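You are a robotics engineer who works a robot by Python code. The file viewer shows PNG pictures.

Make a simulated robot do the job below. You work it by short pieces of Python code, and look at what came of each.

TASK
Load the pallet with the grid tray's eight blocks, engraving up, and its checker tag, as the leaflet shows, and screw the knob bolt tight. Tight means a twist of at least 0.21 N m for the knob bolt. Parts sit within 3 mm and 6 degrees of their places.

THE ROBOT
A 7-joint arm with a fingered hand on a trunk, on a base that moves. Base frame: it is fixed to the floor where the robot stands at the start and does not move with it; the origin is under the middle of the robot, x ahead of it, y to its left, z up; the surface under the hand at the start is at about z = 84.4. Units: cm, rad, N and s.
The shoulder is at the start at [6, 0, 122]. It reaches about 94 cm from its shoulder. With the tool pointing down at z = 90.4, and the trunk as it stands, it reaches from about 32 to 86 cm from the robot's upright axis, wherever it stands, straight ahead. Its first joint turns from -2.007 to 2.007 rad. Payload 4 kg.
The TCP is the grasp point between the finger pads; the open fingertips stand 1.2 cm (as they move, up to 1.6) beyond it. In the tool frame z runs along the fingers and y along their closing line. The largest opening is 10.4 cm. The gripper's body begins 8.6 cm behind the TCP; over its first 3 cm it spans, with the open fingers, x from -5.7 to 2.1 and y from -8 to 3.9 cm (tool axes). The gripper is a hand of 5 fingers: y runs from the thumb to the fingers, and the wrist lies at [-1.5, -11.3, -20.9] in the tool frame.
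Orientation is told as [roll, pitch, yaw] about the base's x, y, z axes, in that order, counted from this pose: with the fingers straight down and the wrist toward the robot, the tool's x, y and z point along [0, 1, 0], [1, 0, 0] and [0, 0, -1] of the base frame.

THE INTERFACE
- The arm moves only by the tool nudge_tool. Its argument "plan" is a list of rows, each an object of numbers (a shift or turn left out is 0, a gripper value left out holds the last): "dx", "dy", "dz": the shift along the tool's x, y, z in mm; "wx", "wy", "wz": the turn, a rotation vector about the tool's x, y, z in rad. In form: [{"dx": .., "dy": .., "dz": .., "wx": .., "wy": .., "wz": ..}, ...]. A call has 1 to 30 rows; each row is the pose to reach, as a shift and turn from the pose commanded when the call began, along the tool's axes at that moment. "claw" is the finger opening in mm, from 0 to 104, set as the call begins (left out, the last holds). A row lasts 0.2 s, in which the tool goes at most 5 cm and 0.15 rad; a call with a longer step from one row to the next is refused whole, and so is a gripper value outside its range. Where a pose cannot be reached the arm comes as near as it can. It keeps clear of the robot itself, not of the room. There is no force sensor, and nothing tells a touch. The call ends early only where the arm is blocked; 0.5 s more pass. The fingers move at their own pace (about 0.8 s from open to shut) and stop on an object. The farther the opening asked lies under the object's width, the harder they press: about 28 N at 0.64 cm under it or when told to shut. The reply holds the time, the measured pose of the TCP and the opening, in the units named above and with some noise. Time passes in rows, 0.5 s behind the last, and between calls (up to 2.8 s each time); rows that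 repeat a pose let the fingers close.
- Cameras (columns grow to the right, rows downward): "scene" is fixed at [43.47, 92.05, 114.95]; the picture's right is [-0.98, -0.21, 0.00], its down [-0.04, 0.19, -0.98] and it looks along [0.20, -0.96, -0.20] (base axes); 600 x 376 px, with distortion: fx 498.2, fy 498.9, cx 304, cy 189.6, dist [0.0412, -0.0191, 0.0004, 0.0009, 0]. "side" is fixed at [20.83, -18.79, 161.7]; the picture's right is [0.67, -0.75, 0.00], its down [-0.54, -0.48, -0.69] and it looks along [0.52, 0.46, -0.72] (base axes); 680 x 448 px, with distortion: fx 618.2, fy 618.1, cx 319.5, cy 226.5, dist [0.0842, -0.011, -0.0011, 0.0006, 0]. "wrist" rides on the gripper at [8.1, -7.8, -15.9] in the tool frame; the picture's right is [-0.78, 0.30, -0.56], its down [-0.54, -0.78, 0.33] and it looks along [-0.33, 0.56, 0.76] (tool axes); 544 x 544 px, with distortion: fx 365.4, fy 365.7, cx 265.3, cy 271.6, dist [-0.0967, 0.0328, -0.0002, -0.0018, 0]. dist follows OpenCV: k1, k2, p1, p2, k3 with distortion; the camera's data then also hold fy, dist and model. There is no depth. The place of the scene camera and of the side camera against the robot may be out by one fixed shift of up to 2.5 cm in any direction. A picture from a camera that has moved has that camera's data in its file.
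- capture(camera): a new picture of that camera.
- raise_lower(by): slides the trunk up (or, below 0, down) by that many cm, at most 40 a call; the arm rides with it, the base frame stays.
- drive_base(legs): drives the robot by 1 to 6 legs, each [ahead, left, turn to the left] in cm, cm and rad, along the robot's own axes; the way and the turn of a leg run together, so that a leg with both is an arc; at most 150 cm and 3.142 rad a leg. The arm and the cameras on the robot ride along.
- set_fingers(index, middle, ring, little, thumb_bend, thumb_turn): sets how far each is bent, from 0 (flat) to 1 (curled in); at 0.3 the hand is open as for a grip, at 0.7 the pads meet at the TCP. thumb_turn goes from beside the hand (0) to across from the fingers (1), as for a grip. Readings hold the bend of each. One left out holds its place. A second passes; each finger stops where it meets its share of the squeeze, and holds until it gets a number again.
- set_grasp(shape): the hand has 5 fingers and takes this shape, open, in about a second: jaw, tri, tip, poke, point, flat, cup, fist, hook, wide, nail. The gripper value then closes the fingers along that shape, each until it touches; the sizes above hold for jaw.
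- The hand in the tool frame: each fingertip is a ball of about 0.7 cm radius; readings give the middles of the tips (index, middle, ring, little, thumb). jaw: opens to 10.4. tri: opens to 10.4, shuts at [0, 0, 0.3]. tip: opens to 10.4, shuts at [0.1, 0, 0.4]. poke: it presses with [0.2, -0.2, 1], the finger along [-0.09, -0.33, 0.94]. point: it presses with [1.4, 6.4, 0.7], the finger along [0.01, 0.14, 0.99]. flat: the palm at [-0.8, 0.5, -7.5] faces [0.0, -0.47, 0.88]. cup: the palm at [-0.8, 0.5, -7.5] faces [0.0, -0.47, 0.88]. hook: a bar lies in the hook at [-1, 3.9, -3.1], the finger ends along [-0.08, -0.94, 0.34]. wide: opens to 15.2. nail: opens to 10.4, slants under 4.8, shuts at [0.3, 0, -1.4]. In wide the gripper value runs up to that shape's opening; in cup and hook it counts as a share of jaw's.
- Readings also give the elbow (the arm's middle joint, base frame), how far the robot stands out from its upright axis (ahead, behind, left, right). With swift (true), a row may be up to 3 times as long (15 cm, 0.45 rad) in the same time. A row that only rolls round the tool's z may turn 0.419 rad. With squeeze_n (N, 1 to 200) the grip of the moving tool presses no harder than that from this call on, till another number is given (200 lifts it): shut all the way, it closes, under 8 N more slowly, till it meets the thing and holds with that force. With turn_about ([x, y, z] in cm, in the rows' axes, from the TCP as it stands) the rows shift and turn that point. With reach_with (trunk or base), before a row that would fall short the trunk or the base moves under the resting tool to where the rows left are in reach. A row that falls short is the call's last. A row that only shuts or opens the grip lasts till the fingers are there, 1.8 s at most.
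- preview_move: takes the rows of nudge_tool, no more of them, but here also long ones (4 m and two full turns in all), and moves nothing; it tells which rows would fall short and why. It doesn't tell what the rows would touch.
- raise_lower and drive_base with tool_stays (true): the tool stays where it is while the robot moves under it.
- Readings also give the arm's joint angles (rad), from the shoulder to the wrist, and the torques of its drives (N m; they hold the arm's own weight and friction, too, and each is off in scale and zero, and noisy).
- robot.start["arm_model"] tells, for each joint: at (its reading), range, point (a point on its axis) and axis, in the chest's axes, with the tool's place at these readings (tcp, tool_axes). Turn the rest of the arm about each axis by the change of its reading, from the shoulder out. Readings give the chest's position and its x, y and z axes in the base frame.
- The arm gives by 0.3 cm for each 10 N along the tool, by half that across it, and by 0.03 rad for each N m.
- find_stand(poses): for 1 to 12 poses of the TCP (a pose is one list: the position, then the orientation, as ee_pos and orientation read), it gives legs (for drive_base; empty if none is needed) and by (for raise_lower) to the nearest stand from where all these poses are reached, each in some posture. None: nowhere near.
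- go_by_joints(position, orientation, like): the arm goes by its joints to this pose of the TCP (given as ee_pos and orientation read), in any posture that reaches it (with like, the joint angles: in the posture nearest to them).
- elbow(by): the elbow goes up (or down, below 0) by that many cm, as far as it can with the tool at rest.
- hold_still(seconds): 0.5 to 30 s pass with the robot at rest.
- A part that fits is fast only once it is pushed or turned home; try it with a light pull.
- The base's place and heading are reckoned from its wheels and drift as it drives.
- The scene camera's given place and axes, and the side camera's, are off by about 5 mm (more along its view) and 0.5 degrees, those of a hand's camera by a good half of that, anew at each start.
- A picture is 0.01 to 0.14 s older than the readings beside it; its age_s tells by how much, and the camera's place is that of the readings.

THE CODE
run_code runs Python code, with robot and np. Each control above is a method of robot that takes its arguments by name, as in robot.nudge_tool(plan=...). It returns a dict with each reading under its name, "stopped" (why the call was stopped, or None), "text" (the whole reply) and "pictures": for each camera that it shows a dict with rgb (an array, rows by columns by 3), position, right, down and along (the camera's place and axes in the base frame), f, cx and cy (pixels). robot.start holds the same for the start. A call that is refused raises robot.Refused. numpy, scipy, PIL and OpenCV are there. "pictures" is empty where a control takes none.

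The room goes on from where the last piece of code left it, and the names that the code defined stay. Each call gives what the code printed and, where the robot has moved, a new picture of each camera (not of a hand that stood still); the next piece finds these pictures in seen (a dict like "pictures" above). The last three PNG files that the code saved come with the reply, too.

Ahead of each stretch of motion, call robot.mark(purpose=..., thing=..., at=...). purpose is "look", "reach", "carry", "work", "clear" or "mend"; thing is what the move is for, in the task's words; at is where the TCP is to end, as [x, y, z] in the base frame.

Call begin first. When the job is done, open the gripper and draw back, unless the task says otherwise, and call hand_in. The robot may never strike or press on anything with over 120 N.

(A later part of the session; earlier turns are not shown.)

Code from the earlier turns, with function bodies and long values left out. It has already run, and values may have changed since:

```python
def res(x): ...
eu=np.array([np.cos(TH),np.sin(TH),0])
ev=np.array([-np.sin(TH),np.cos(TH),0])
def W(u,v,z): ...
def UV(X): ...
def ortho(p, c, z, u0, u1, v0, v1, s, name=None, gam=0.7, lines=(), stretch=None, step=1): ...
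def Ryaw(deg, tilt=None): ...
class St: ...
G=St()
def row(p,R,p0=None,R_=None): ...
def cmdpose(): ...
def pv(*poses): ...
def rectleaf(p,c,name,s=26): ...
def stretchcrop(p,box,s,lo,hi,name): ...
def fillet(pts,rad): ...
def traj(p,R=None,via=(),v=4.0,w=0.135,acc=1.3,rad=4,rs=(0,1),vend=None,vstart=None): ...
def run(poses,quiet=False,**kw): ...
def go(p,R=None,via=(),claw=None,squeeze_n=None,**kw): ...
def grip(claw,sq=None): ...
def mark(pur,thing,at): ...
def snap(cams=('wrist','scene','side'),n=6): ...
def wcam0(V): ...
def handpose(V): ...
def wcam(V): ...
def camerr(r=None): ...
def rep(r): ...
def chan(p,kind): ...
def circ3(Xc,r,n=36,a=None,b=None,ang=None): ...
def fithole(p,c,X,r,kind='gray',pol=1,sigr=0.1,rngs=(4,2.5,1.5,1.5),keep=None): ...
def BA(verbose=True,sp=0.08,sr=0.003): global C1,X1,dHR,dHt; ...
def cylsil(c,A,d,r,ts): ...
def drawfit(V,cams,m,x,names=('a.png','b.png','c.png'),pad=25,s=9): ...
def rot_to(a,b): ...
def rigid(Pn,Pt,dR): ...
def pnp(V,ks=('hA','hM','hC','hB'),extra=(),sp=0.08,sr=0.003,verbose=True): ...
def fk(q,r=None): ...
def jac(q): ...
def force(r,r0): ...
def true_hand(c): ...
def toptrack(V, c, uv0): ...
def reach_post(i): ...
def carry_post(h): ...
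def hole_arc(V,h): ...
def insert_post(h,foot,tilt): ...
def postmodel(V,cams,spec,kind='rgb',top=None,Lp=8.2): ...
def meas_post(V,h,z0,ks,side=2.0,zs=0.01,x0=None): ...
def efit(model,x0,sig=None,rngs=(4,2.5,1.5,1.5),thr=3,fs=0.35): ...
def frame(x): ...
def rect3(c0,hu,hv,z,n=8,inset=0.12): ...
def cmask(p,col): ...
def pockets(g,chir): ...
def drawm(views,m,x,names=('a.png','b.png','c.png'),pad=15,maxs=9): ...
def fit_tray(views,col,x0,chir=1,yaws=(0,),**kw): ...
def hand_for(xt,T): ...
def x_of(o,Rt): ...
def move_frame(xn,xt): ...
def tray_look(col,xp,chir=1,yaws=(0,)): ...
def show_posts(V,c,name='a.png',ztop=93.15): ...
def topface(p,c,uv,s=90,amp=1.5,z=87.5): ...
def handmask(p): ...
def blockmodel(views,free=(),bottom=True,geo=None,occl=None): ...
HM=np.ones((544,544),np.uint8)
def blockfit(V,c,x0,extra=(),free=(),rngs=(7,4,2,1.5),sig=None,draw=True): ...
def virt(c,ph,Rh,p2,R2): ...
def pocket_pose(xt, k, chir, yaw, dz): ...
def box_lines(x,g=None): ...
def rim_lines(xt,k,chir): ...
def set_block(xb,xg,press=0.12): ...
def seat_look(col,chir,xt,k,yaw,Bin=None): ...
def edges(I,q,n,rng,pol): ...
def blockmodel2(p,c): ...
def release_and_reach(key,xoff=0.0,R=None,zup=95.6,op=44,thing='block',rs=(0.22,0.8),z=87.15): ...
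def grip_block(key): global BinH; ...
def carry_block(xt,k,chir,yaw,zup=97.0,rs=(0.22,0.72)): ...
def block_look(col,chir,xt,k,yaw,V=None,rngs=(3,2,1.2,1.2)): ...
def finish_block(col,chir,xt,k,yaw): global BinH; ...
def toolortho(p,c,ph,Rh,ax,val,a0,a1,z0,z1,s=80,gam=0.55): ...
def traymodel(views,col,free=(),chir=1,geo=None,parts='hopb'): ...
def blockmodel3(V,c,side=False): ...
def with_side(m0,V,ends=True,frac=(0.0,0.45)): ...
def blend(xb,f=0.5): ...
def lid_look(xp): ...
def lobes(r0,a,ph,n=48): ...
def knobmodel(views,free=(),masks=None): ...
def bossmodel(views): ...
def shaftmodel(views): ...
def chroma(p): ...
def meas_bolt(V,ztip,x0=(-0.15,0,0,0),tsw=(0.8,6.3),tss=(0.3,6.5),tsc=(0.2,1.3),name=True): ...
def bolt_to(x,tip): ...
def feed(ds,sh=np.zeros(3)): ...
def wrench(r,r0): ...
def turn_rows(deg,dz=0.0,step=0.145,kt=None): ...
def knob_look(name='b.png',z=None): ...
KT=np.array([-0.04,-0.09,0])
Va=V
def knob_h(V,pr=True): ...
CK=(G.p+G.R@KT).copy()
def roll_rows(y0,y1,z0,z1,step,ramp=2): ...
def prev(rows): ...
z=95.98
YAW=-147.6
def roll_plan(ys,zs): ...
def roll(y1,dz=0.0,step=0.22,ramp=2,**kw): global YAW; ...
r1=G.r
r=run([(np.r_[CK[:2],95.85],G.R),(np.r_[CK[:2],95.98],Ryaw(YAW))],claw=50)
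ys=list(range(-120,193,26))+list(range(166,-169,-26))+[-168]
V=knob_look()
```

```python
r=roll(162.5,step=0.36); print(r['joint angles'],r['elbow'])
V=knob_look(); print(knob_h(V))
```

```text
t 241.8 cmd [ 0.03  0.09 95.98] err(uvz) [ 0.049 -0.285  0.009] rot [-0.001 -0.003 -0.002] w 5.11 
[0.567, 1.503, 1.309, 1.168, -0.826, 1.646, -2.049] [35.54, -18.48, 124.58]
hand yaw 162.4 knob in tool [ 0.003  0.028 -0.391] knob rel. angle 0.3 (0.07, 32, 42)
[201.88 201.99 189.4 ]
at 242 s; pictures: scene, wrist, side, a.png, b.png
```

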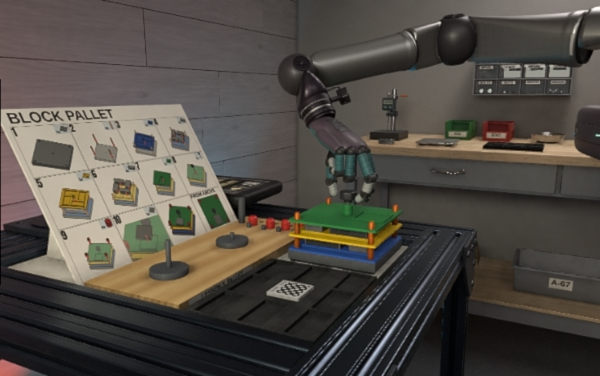

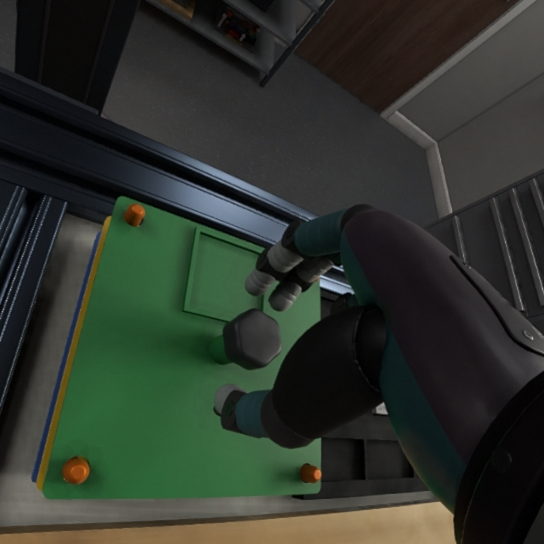

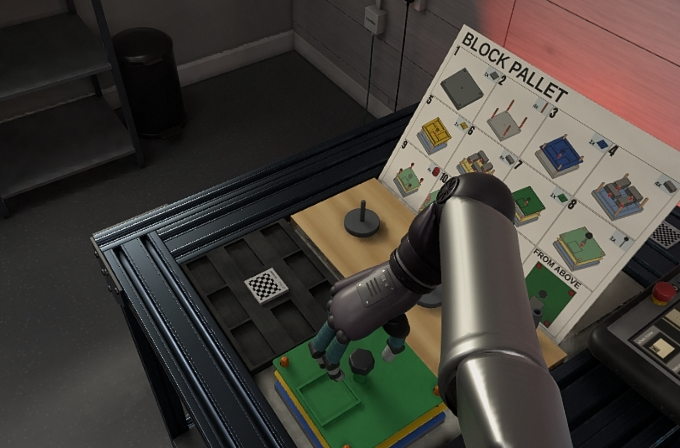

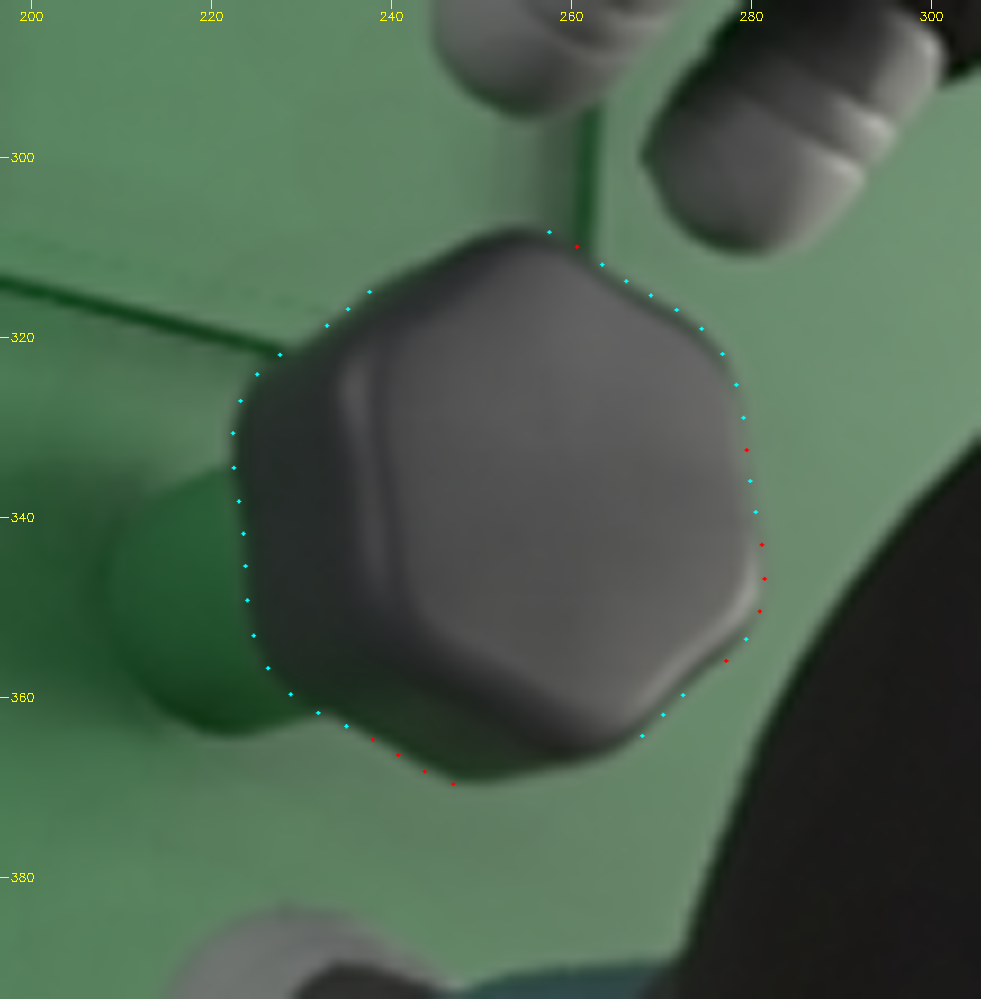

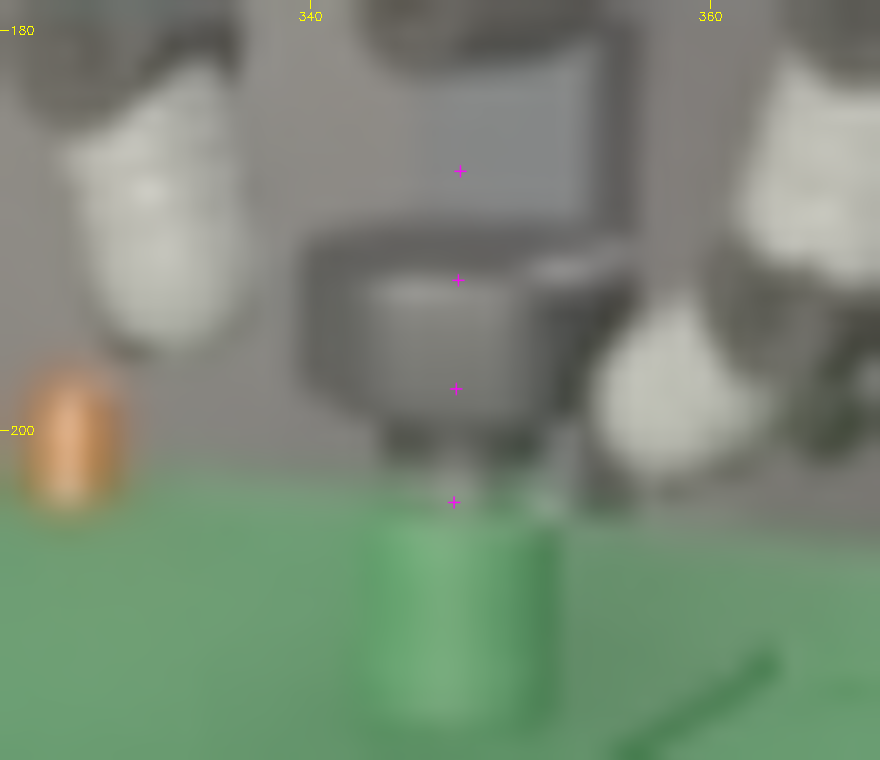

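```python
r=grip(0,11); print(r['fingertips'])
r=roll(-167.5,dz=-0.18,step=0.22); print(r['fingertips'],r['joint torques'])
V=knob_look(); print(knob_h(V))
```

```text
t 243.7 cmd [ 0.03  0.09 95.98] err(uvz) [ 0.038 -0.264 -0.028] rot [-0.001 -0.003 -0.002] w 2.44 
[[0.87, 1.81, 0.39], [-0.89, 1.8, 0.35], [-2.5, -0.67, -5.88], [-3.69, -0.71, -6.49], [-0.05, -1.95, 0.31]]
t 250.1 cmd [ 0.03  0.09 95.8 ] err(uvz) [ 0.127 -0.147  0.135] rot [-0.013 -0.006 -0.004] w 2.14 
[[0.87, 1.81, 0.39], [-1.02, 1.66, 0.42], [-2.52, -0.42, -6.5], [-3.67, -0.43, -6.97], [0.03, -1.82, 0.31]] [2.37, -22.33, -6.81, -0.99, -0.62, -0.01, 0.16]
hand yaw -167.7 knob in tool [ 0.088  0.003 -0.37 ] knob rel. angle 2.8 (0.15, 31, 44)
[202.41 202.5  189.84]
at 250 s; pictures: scene, wrist, side, a.png, b.png
```

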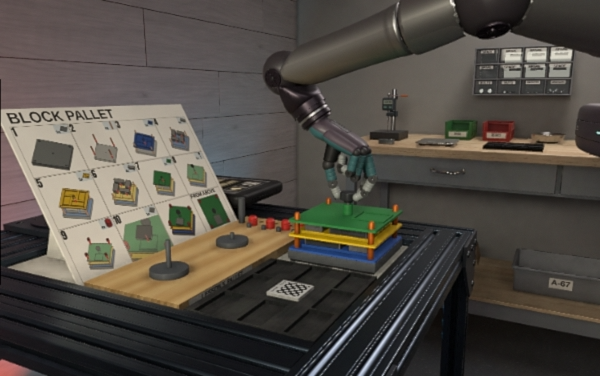

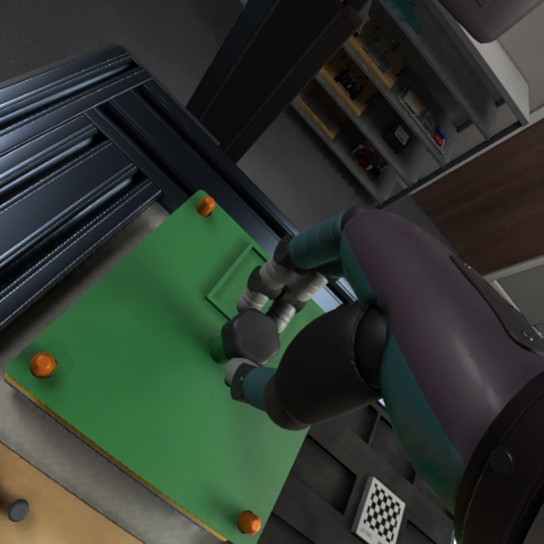

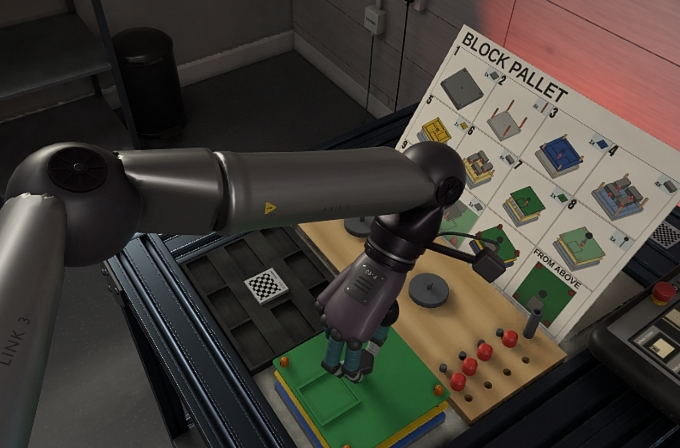

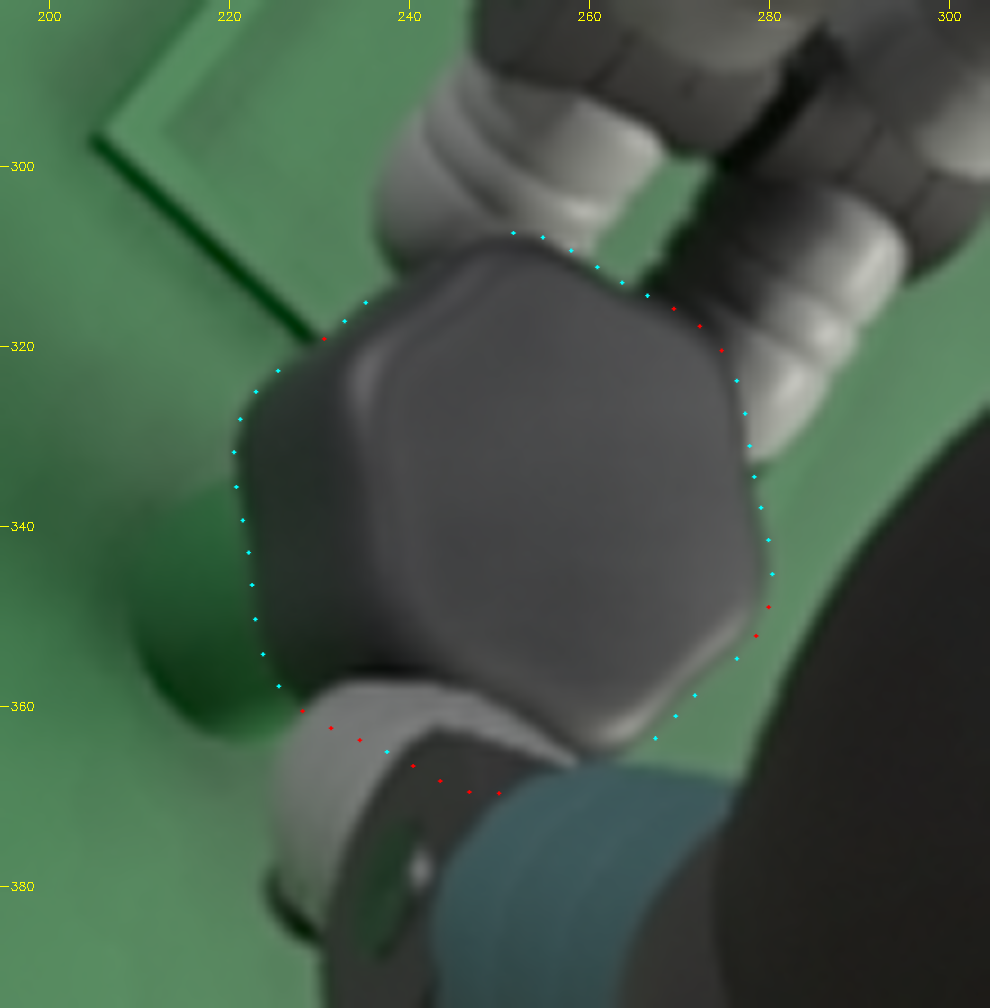

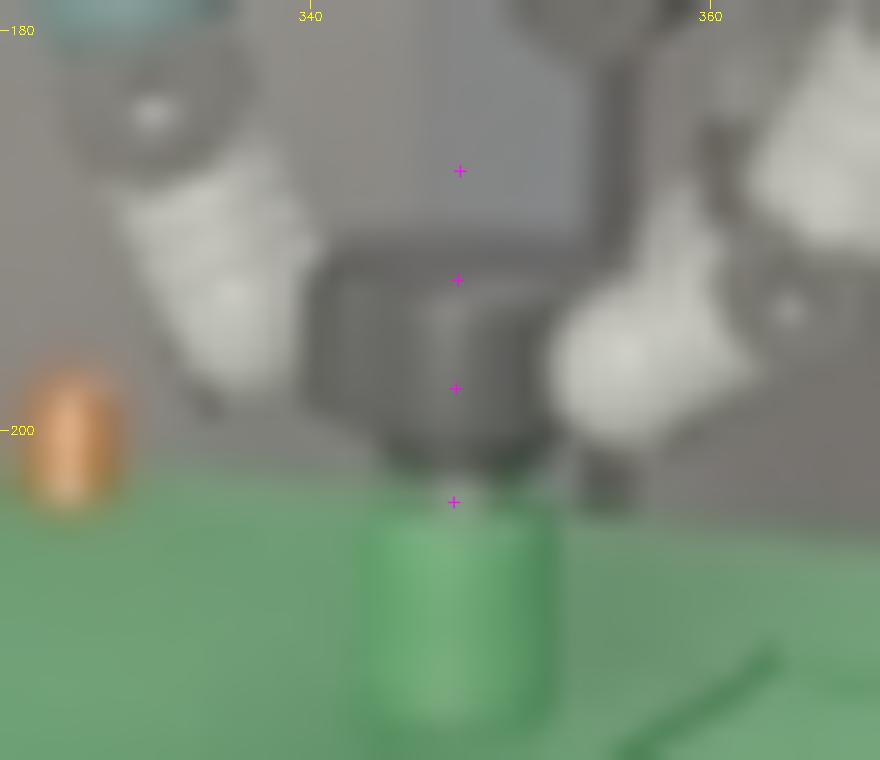

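```python
def stroke(y0,y1,sq=11):
    r1=G.r
    r=run([(G.p+[0,0,0.04],G.R)],claw=48); print('wrench before release',wrench(r1,r))
    r=roll(y0,step=0.36)
    r=grip(0,sq)
    r=roll(y1,dz=-0.165*(y0-y1)/360,step=0.228); print(r['fingertips'],r['joint torques'])
    V=knob_look(); print(knob_h(V)); return V
V=stroke(193,-165)
```

```text
t 252.1 cmd [ 0.03  0.09 95.84] err(uvz) [-0.066  0.018  0.013] rot [-0.007  0.     0.001] w 4.82 
wrench before release [ 2.366 -1.466 -1.013  0.042 -0.025 -0.143]
t 257.2 cmd [ 0.03  0.09 95.84] err(uvz) [-0.01  -0.182 -0.061] rot [-0.004  0.002  0.003] w 4.82 
t 258.9 cmd [ 0.03  0.09 95.84] err(uvz) [-0.072 -0.185 -0.045] rot [-0.006  0.003  0.001] w 2.25 
t 265.4 cmd [ 0.03   0.09  95.676] err(uvz) [-0.059 -0.21   0.207] rot [-0.016 -0.009  0.001] w 2.11 
[[0.9, 1.61, 0.51], [-0.94, 1.77, 0.4], [-2.5, -0.36, -6.6], [-3.69, -0.62, -7.1], [0.08, -1.9, 0.38]] [2.43, -21.92, -6.02, -2.15, 0.12, -0.37, 0.06]
hand yaw -164.9 knob in tool [-0.023 -0.091 -0.374] knob rel. angle 10.0 (0.22, 27, 44)
[203.52 204.12 190.41]
at 265 s; pictures: scene, wrist, side, a.png, b.png
```

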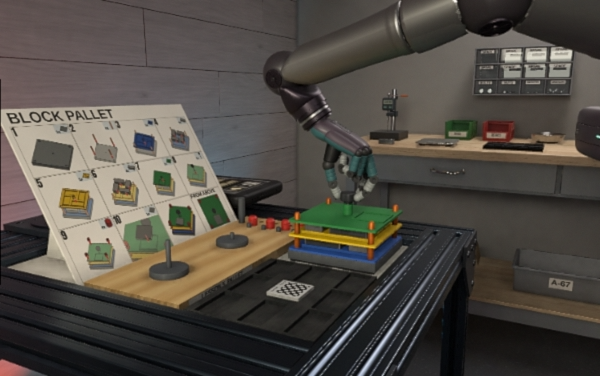

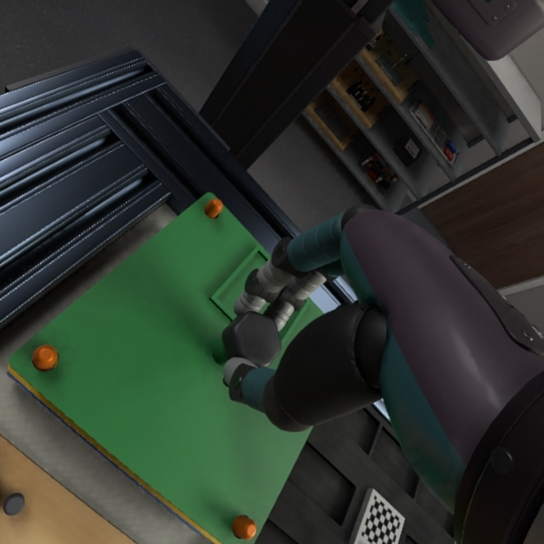

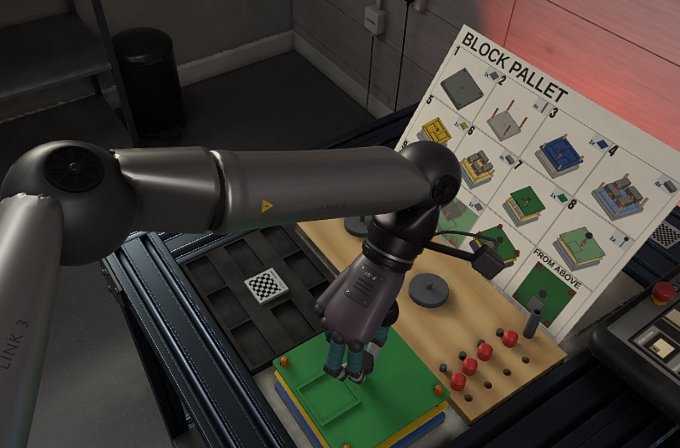

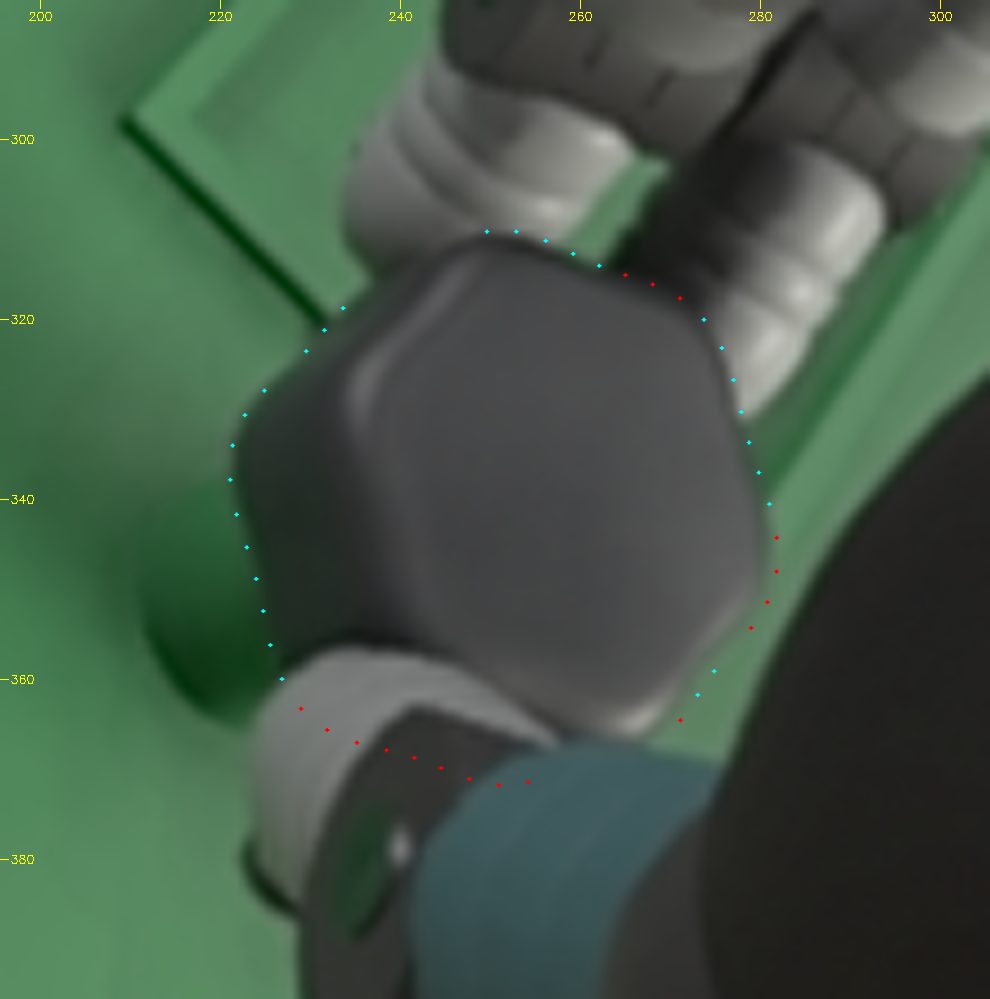

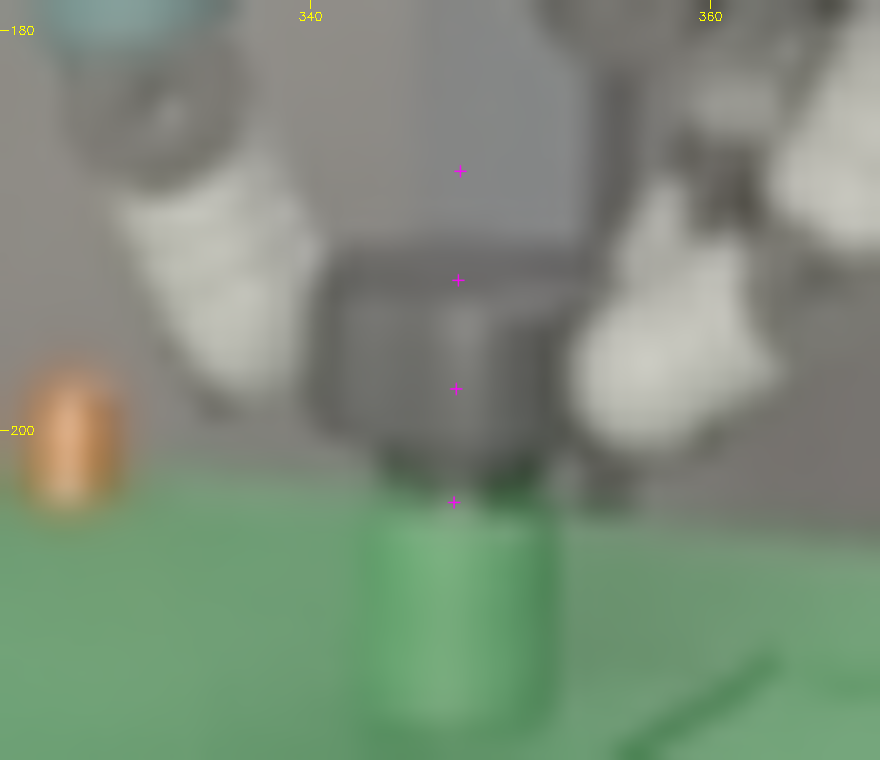

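```python
V=stroke(198,-160)
g=V['scene']['f32']; print(np.round(g[199:208,343:353,0]).astype(int)); print(np.round(g[199:208,343:353,1]).astype(int))
```

```text
t 267.1 cmd [ 0.03   0.09  95.716] err(uvz) [-0.062 -0.306 -0.058] rot [-0.007 -0.003  0.005] w 4.85 
wrench before release [ 4.707 -0.181 -2.556  0.159 -0.056 -0.182]
t 272.2 cmd [ 0.03   0.09  95.716] err(uvz) [ 0.021 -0.098 -0.021] rot [ 0.001 -0.001  0.005] w 4.85 
t 274.2 cmd [ 0.03   0.09  95.716] err(uvz) [ 0.004 -0.133 -0.012] rot [-0.001 -0.     0.004] w 2.44 
t 280.9 cmd [ 0.03   0.09  95.552] err(uvz) [-0.037 -0.321  0.168] rot [-0.01  -0.009 -0.001] w 2.04 
[[0.86, 1.59, 0.42], [-0.88, 1.56, 0.29], [-2.5, -0.52, -6.61], [-3.71, -0.51, -7.11], [-0.01, -1.63, 0.14]] [3.26, -22.56, -7.13, -1.73, -0.46, -0.48, 0.15]
hand yaw -160.1 knob in tool [-0.031 -0.051 -0.374] knob rel. angle 15.6 (0.19, 25, 44)
[204.16 204.28 191.2 ]
[[50 54 54 52 52 57 55 44 33 32]
 [48 52 52 50 50 54 52 43 32 26]
 [44 42 44 44 45 48 46 39 30 25]
 [45 29 30 36 40 38 34 26 21 31]
 [46 24 22 30 38 33 24 12 12 33]
 [45 34 28 26 32 33 27 18 14 27]
 [43 46 54 58 59 55 52 49 38 32]
 [40 44 51 58 59 54 47 41 32 29]
 [39 41 48 55 57 50 43 36 29 28]]
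[[ 51  55  55  52  53  57  55  45  33  33]
 [ 50  53  53  51  51  54  53  44  34  27]
 [ 47  46  46  46  47  49  47  41  33  27]
 [ 54  36  36  40  44  42  38  30  26  35]
 [ 69  44  38  43  50  44  35  24  23  44]
 [ 84  71  63  57  61  61  55  45  40  49]
 [ 95  99 106 109 107 102  98  92  77  66]
 [ 97 105 113 119 119 111 103  94  80  70]
 [ 98 104 113 119 119 111 102  91  79  72]]
at 281 s; pictures: scene, wrist, side, a.png, b.png
```

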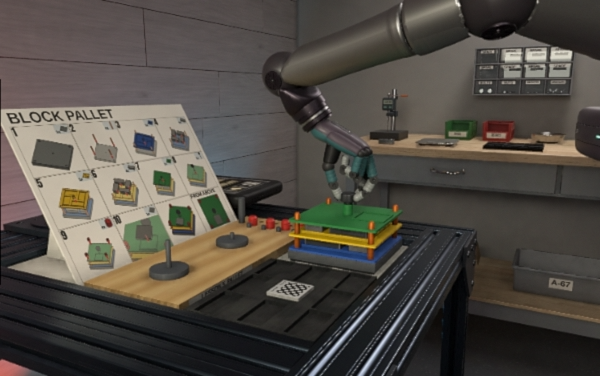

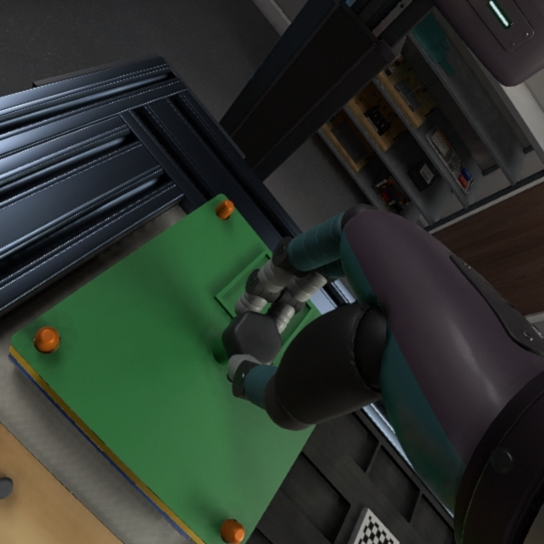

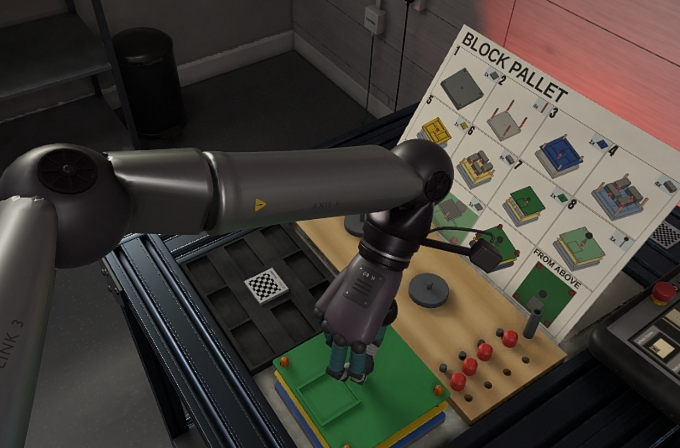

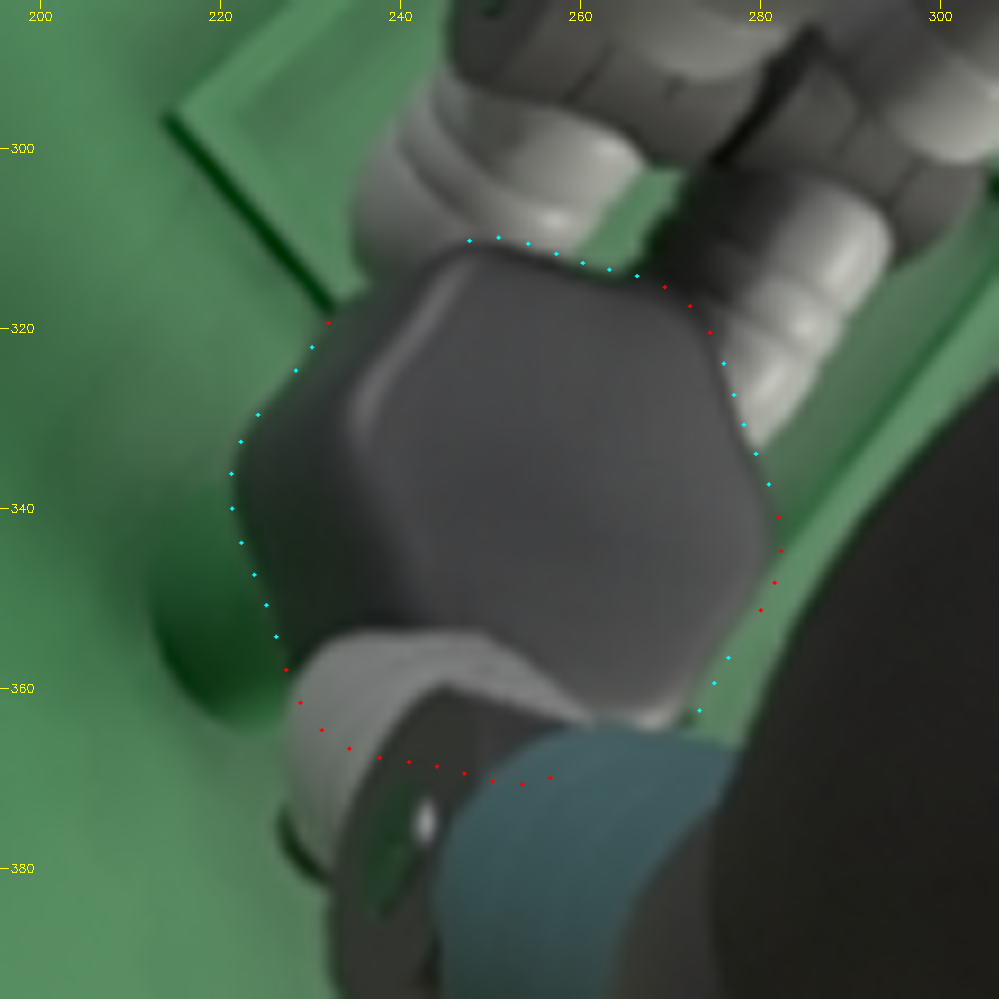

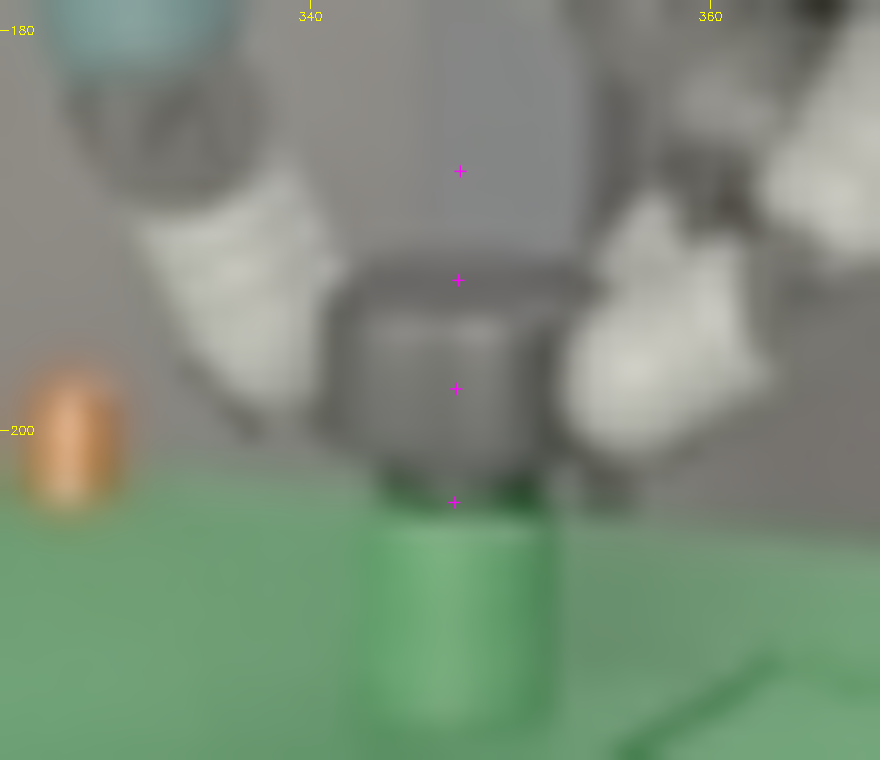

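```python
def wcov(q):
    J=jac(q); sg=np.array([.4,.5,.4,.3,.06,.08,.04]); A=J.T/sg[:,None]; pri=np.diag([1/20,1/20,1/20,1/0.3,1/0.3,1/5])
    return np.sqrt(np.diag(np.linalg.inv(A.T@A+pri.T@pri)))
for p_,R_,l in G.log[-20:]:
    yw=np.degrees(np.arctan2(R_[:,1]@ev,R_[:,1]@eu))
    print(round(l['time'],1),'%6.1f'%yw,l['width'],np.round(l['joint torques'],2),'sd Mz %.2f'%wcov(l['joint angles'])[5])
```

```text
221.9  132.4 1.99 [  1.77 -19.15   6.84  -1.89   0.68   0.2    0.04] sd Mz 0.13
223.3  132.4 1.99 [  1.43 -19.48   6.89  -1.5    0.65   0.08   0.04] sd Mz 0.13
224.6  132.4 1.99 [  1.88 -19.66   6.71  -1.57   0.56   0.07   0.04] sd Mz 0.13
225.4  132.4 1.99 [  2.01 -20.45   7.41  -1.3    0.51  -0.12   0.  ] sd Mz 0.13
225.8  132.4 1.99 [  0.95 -19.04   6.65  -1.93   0.41  -0.53  -0.03] sd Mz 0.13
226.2  132.4 2.02 [  1.32 -18.01   5.28  -2.16  -0.06  -0.68  -0.14] sd Mz 0.13
230.8  -17.6 1.98 [  1.94 -13.37  -3.91  -1.47  -0.21  -0.07   0.08] sd Mz 0.20
234.8 -147.6 2.04 [  2.22 -19.88  -4.75  -1.36  -0.01  -0.01   0.08] sd Mz 0.09
236.6 -147.6 5.1 [  2.15 -20.9   -6.5   -0.77  -0.8    0.56   0.04] sd Mz 0.09
241.8  162.5 5.11 [  1.48 -20.63   6.26  -0.22   0.48   0.32   0.14] sd Mz 0.10
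243.7  162.5 2.44 [  2.12 -20.9    6.53  -0.35   0.45   0.35   0.11] sd Mz 0.10
250.1 -167.5 2.14 [  2.37 -22.33  -6.81  -0.99  -0.62  -0.01   0.16] sd Mz 0.08
252.1 -167.5 4.82 [  1.39 -22.29  -6.42  -0.93  -0.64   0.67   0.06] sd Mz 0.08
257.2 -167.0 4.82 [  1.42 -22.07   5.51  -1.22   0.3    0.77   0.09] sd Mz 0.08
258.9 -167.0 2.25 [  1.71 -22.1    6.13  -1.87  -0.01   0.29   0.02] sd Mz 0.08
265.4 -165.0 2.11 [  2.43 -21.92  -6.02  -2.15   0.12  -0.37   0.06] sd Mz 0.08
267.1 -165.0 4.85 [  1.86 -21.57  -6.2   -1.34  -0.57   0.77   0.08] sd Mz 0.08
272.2 -162.0 4.85 [  1.53 -22.01   5.46  -1.15   0.18   0.78   0.06] sd Mz 0.07
274.2 -162.0 2.44 [  1.64 -21.97   6.05  -1.53   0.09   0.5    0.03] sd Mz 0.07
280.9 -160.0 2.04 [  3.26 -22.56  -7.13  -1.73  -0.46  -0.48   0.15] sd Mz 0.08
at 281 s; pictures: none, as the robot has not moved
```

```python
ys=list(np.linspace(-140,212,15))+list(np.linspace(190,-165,14))
tx=robot.preview_move(plan=roll_plan(ys,[G.p[2]]*len(ys)))['text'].split('\nfingertips')[0]; print(tx)
y0=212 if tx.startswith('every') else 198
r1=G.r
r=run([(G.p+[0,0,0.06],G.R)],claw=48); print('wrench before release',wrench(r1,r))
V=knob_look(); print(knob_h(V))
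r=roll(y0,step=0.36); print(r['joint angles'])
V=knob_look(); print(knob_h(V))
rg=grip(0,18); print(rg['fingertips'],rg['joint torques'])
r=roll(y0-120,dz=-0.05,step=0.22); print(r['fingertips'],r['joint torques'])
V=knob_look(); print(knob_h(V))
```

```text
every row is in reach
t 282.1 cmd [ 0.03   0.09  95.612] err(uvz) [-0.05  -0.146  0.018] rot [-0.007 -0.003 -0.001] w 4.83 
wrench before release [ 5.025 -1.969 -0.296  0.134 -0.134 -0.17 ]
hand yaw -160.0 knob in tool [ 0.02  -0.016 -0.376] knob rel. angle 15.5 (0.06, 32, 44)
[204.04 204.12 191.15]
t 287.3 cmd [ 0.03   0.09  95.612] err(uvz) [-0.032 -0.127  0.009] rot [ 0.002 -0.001  0.004] w 4.9 
[0.363, 1.445, 1.204, 1.127, -1.045, 1.894, -2.744]
hand yaw -147.7 knob in tool [ 0.027 -0.033 -0.361] knob rel. angle 1.9 (0.14, 33, 42)
[204.04 204.27 191.16]
t 289.3 cmd [ 0.03   0.09  95.612] err(uvz) [-0.013 -0.114  0.016] rot [ 0.001 -0.002  0.003] w 2.24 
[[0.89, 1.7, 0.36], [-0.87, 1.78, 0.36], [-2.43, -0.68, -6.13], [-3.67, -0.81, -6.71], [0.03, -1.91, 0.36]] [1.98, -21.83, 5.56, -1.04, 0.07, 0.81, 0.09]
t 292.3 cmd [ 0.03   0.09  95.562] err(uvz) [-0.013 -0.213  0.054] rot [ 0.002 -0.001  0.001] w 2.05 
[[0.89, 1.7, 0.36], [-0.75, 1.66, 0.33], [-2.58, -0.51, -6.64], [-3.72, -0.61, -7.04], [0.03, -1.91, 0.36]] [2.11, -17.59, 6.25, -1.88, -0.02, -0.25, 0.08]
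hand yaw 92.1 knob in tool [ 0.066 -0.027 -0.359] knob rel. angle 3.9 (0.19, 33, 42)
[204.06 204.57 191.62]
at 292 s; pictures: scene, wrist, side, a.png, b.png
```

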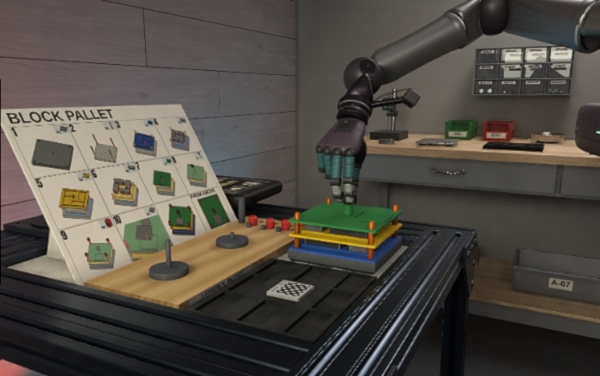

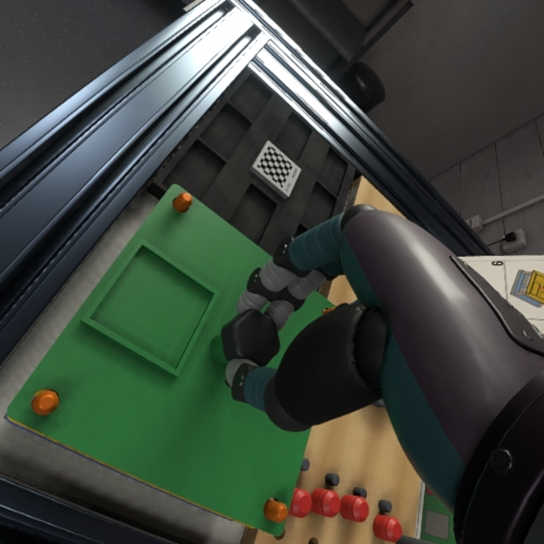

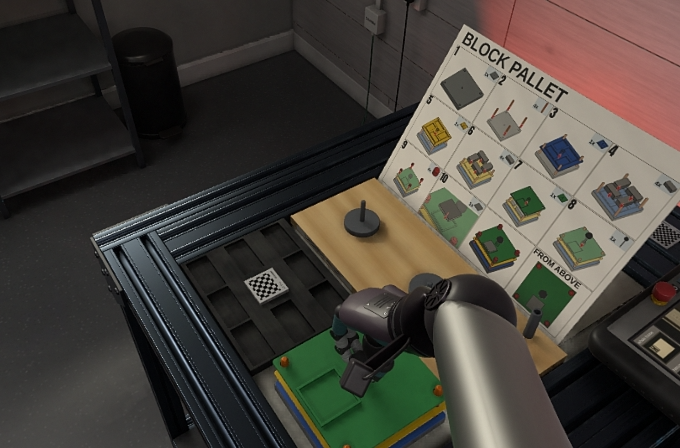

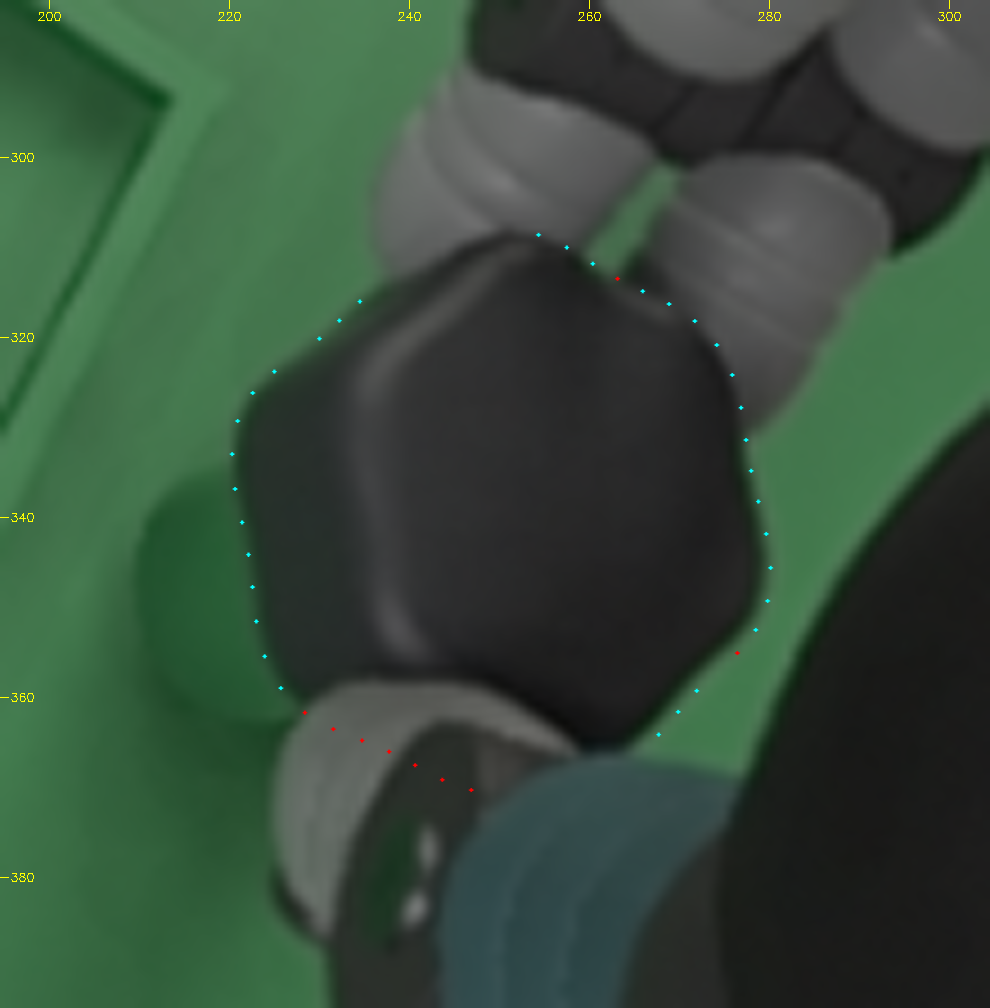

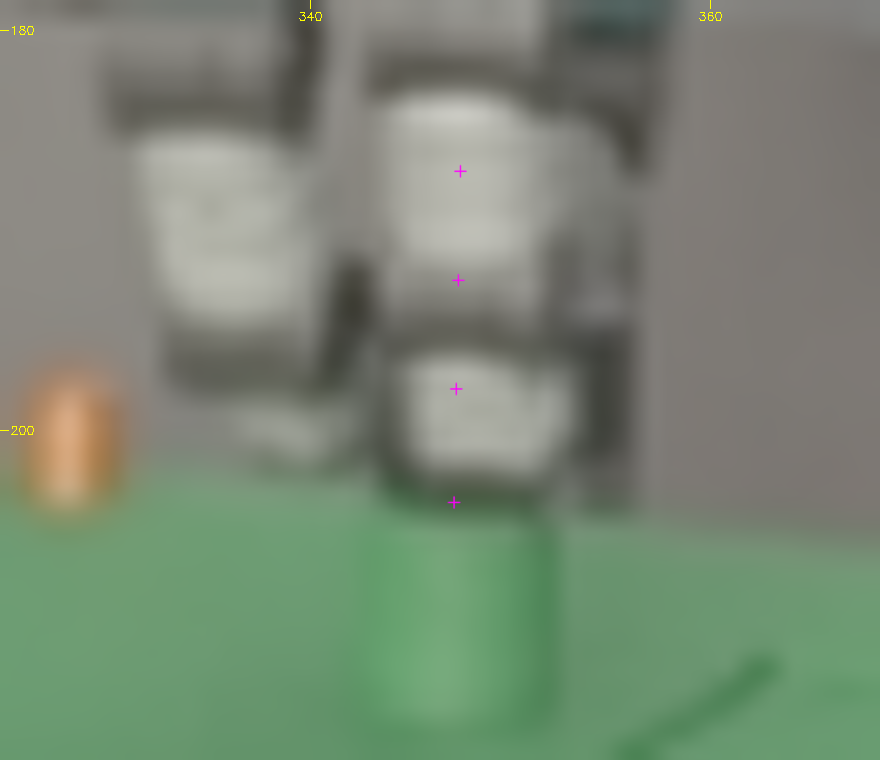

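```python
def knob_rel(n=4):
    V=snap(('wrist',),n=n); c=wcam(V); ph,Rh=handpose(V); yaw=np.arctan2(Rh[:,1]@ev,Rh[:,1]@eu)
    m=knobmodel([(V['wrist'],c)],masks=[HM]); best=None
    for d in (0,0.26,-0.26,0.52):
        x=efit(m,np.r_[UV(ph+Rh@np.array([0,-0.04,-0.37])),yaw-np.pi/6+d,0,0],sig=[.3,.3,.02,.3,.005,.005],rngs=(4,3,2,1.5),thr=1.5)
        sc=efit.info[1]/(0.1+efit.info[0])
        if best is None or sc>best[0]: best=(sc,x,efit.info)
    x=best[1]; return (np.degrees(x[3]-yaw)+30+15)%60-15,Rh.T@(W(*x[:3])-ph),best[2]
for i in range(5):
    r=roll(YAW-50,dz=-0.02,step=0.22,ramp=1)
    rel,kt,inf=knob_rel(); print('yaw',YAW,'rel %.1f'%rel,kt,inf,r['joint torques'],[r['fingertips'][k] for k in (0,1,4)])
    if rel>11 or rel<-5 or r['joint torques'][6]>0.22: break
V=knob_look(); print(knob_h(V))
```

```text
t 294.0 cmd [ 0.03   0.09  95.542] err(uvz) [-0.048 -0.169  0.089] rot [ 0.002 -0.002  0.004] w 2.04 
yaw 42 rel 6.5 [ 0.044 -0.031 -0.342] (0.15, 37, 44) [1.99, -16.17, 2.22, -2.89, -0.14, -0.7, 0.12] [[0.89, 1.7, 0.36], [-0.93, 1.68, 0.36], [-0.13, -1.94, 0.17]]
t 295.6 cmd [ 0.03   0.09  95.522] err(uvz) [-0.001 -0.055  0.095] rot [-0.    -0.004  0.008] w 2.09 
yaw -8 rel 14.3 [-0.04  -0.067 -0.354] (0.08, 33, 44) [2.87, -14.6, -4.51, -2.55, 0.01, -0.7, 0.19] [[0.96, 1.56, 0.36], [-0.93, 1.68, 0.36], [-0.24, -1.94, 0.15]]
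hand yaw -7.6 knob in tool [-0.034 -0.075 -0.368] knob rel. angle 14.5 (0.08, 33, 44)
[204.05 204.24 191.5 ]
at 296 s; pictures: scene, wrist, side, a.png, b.png
```

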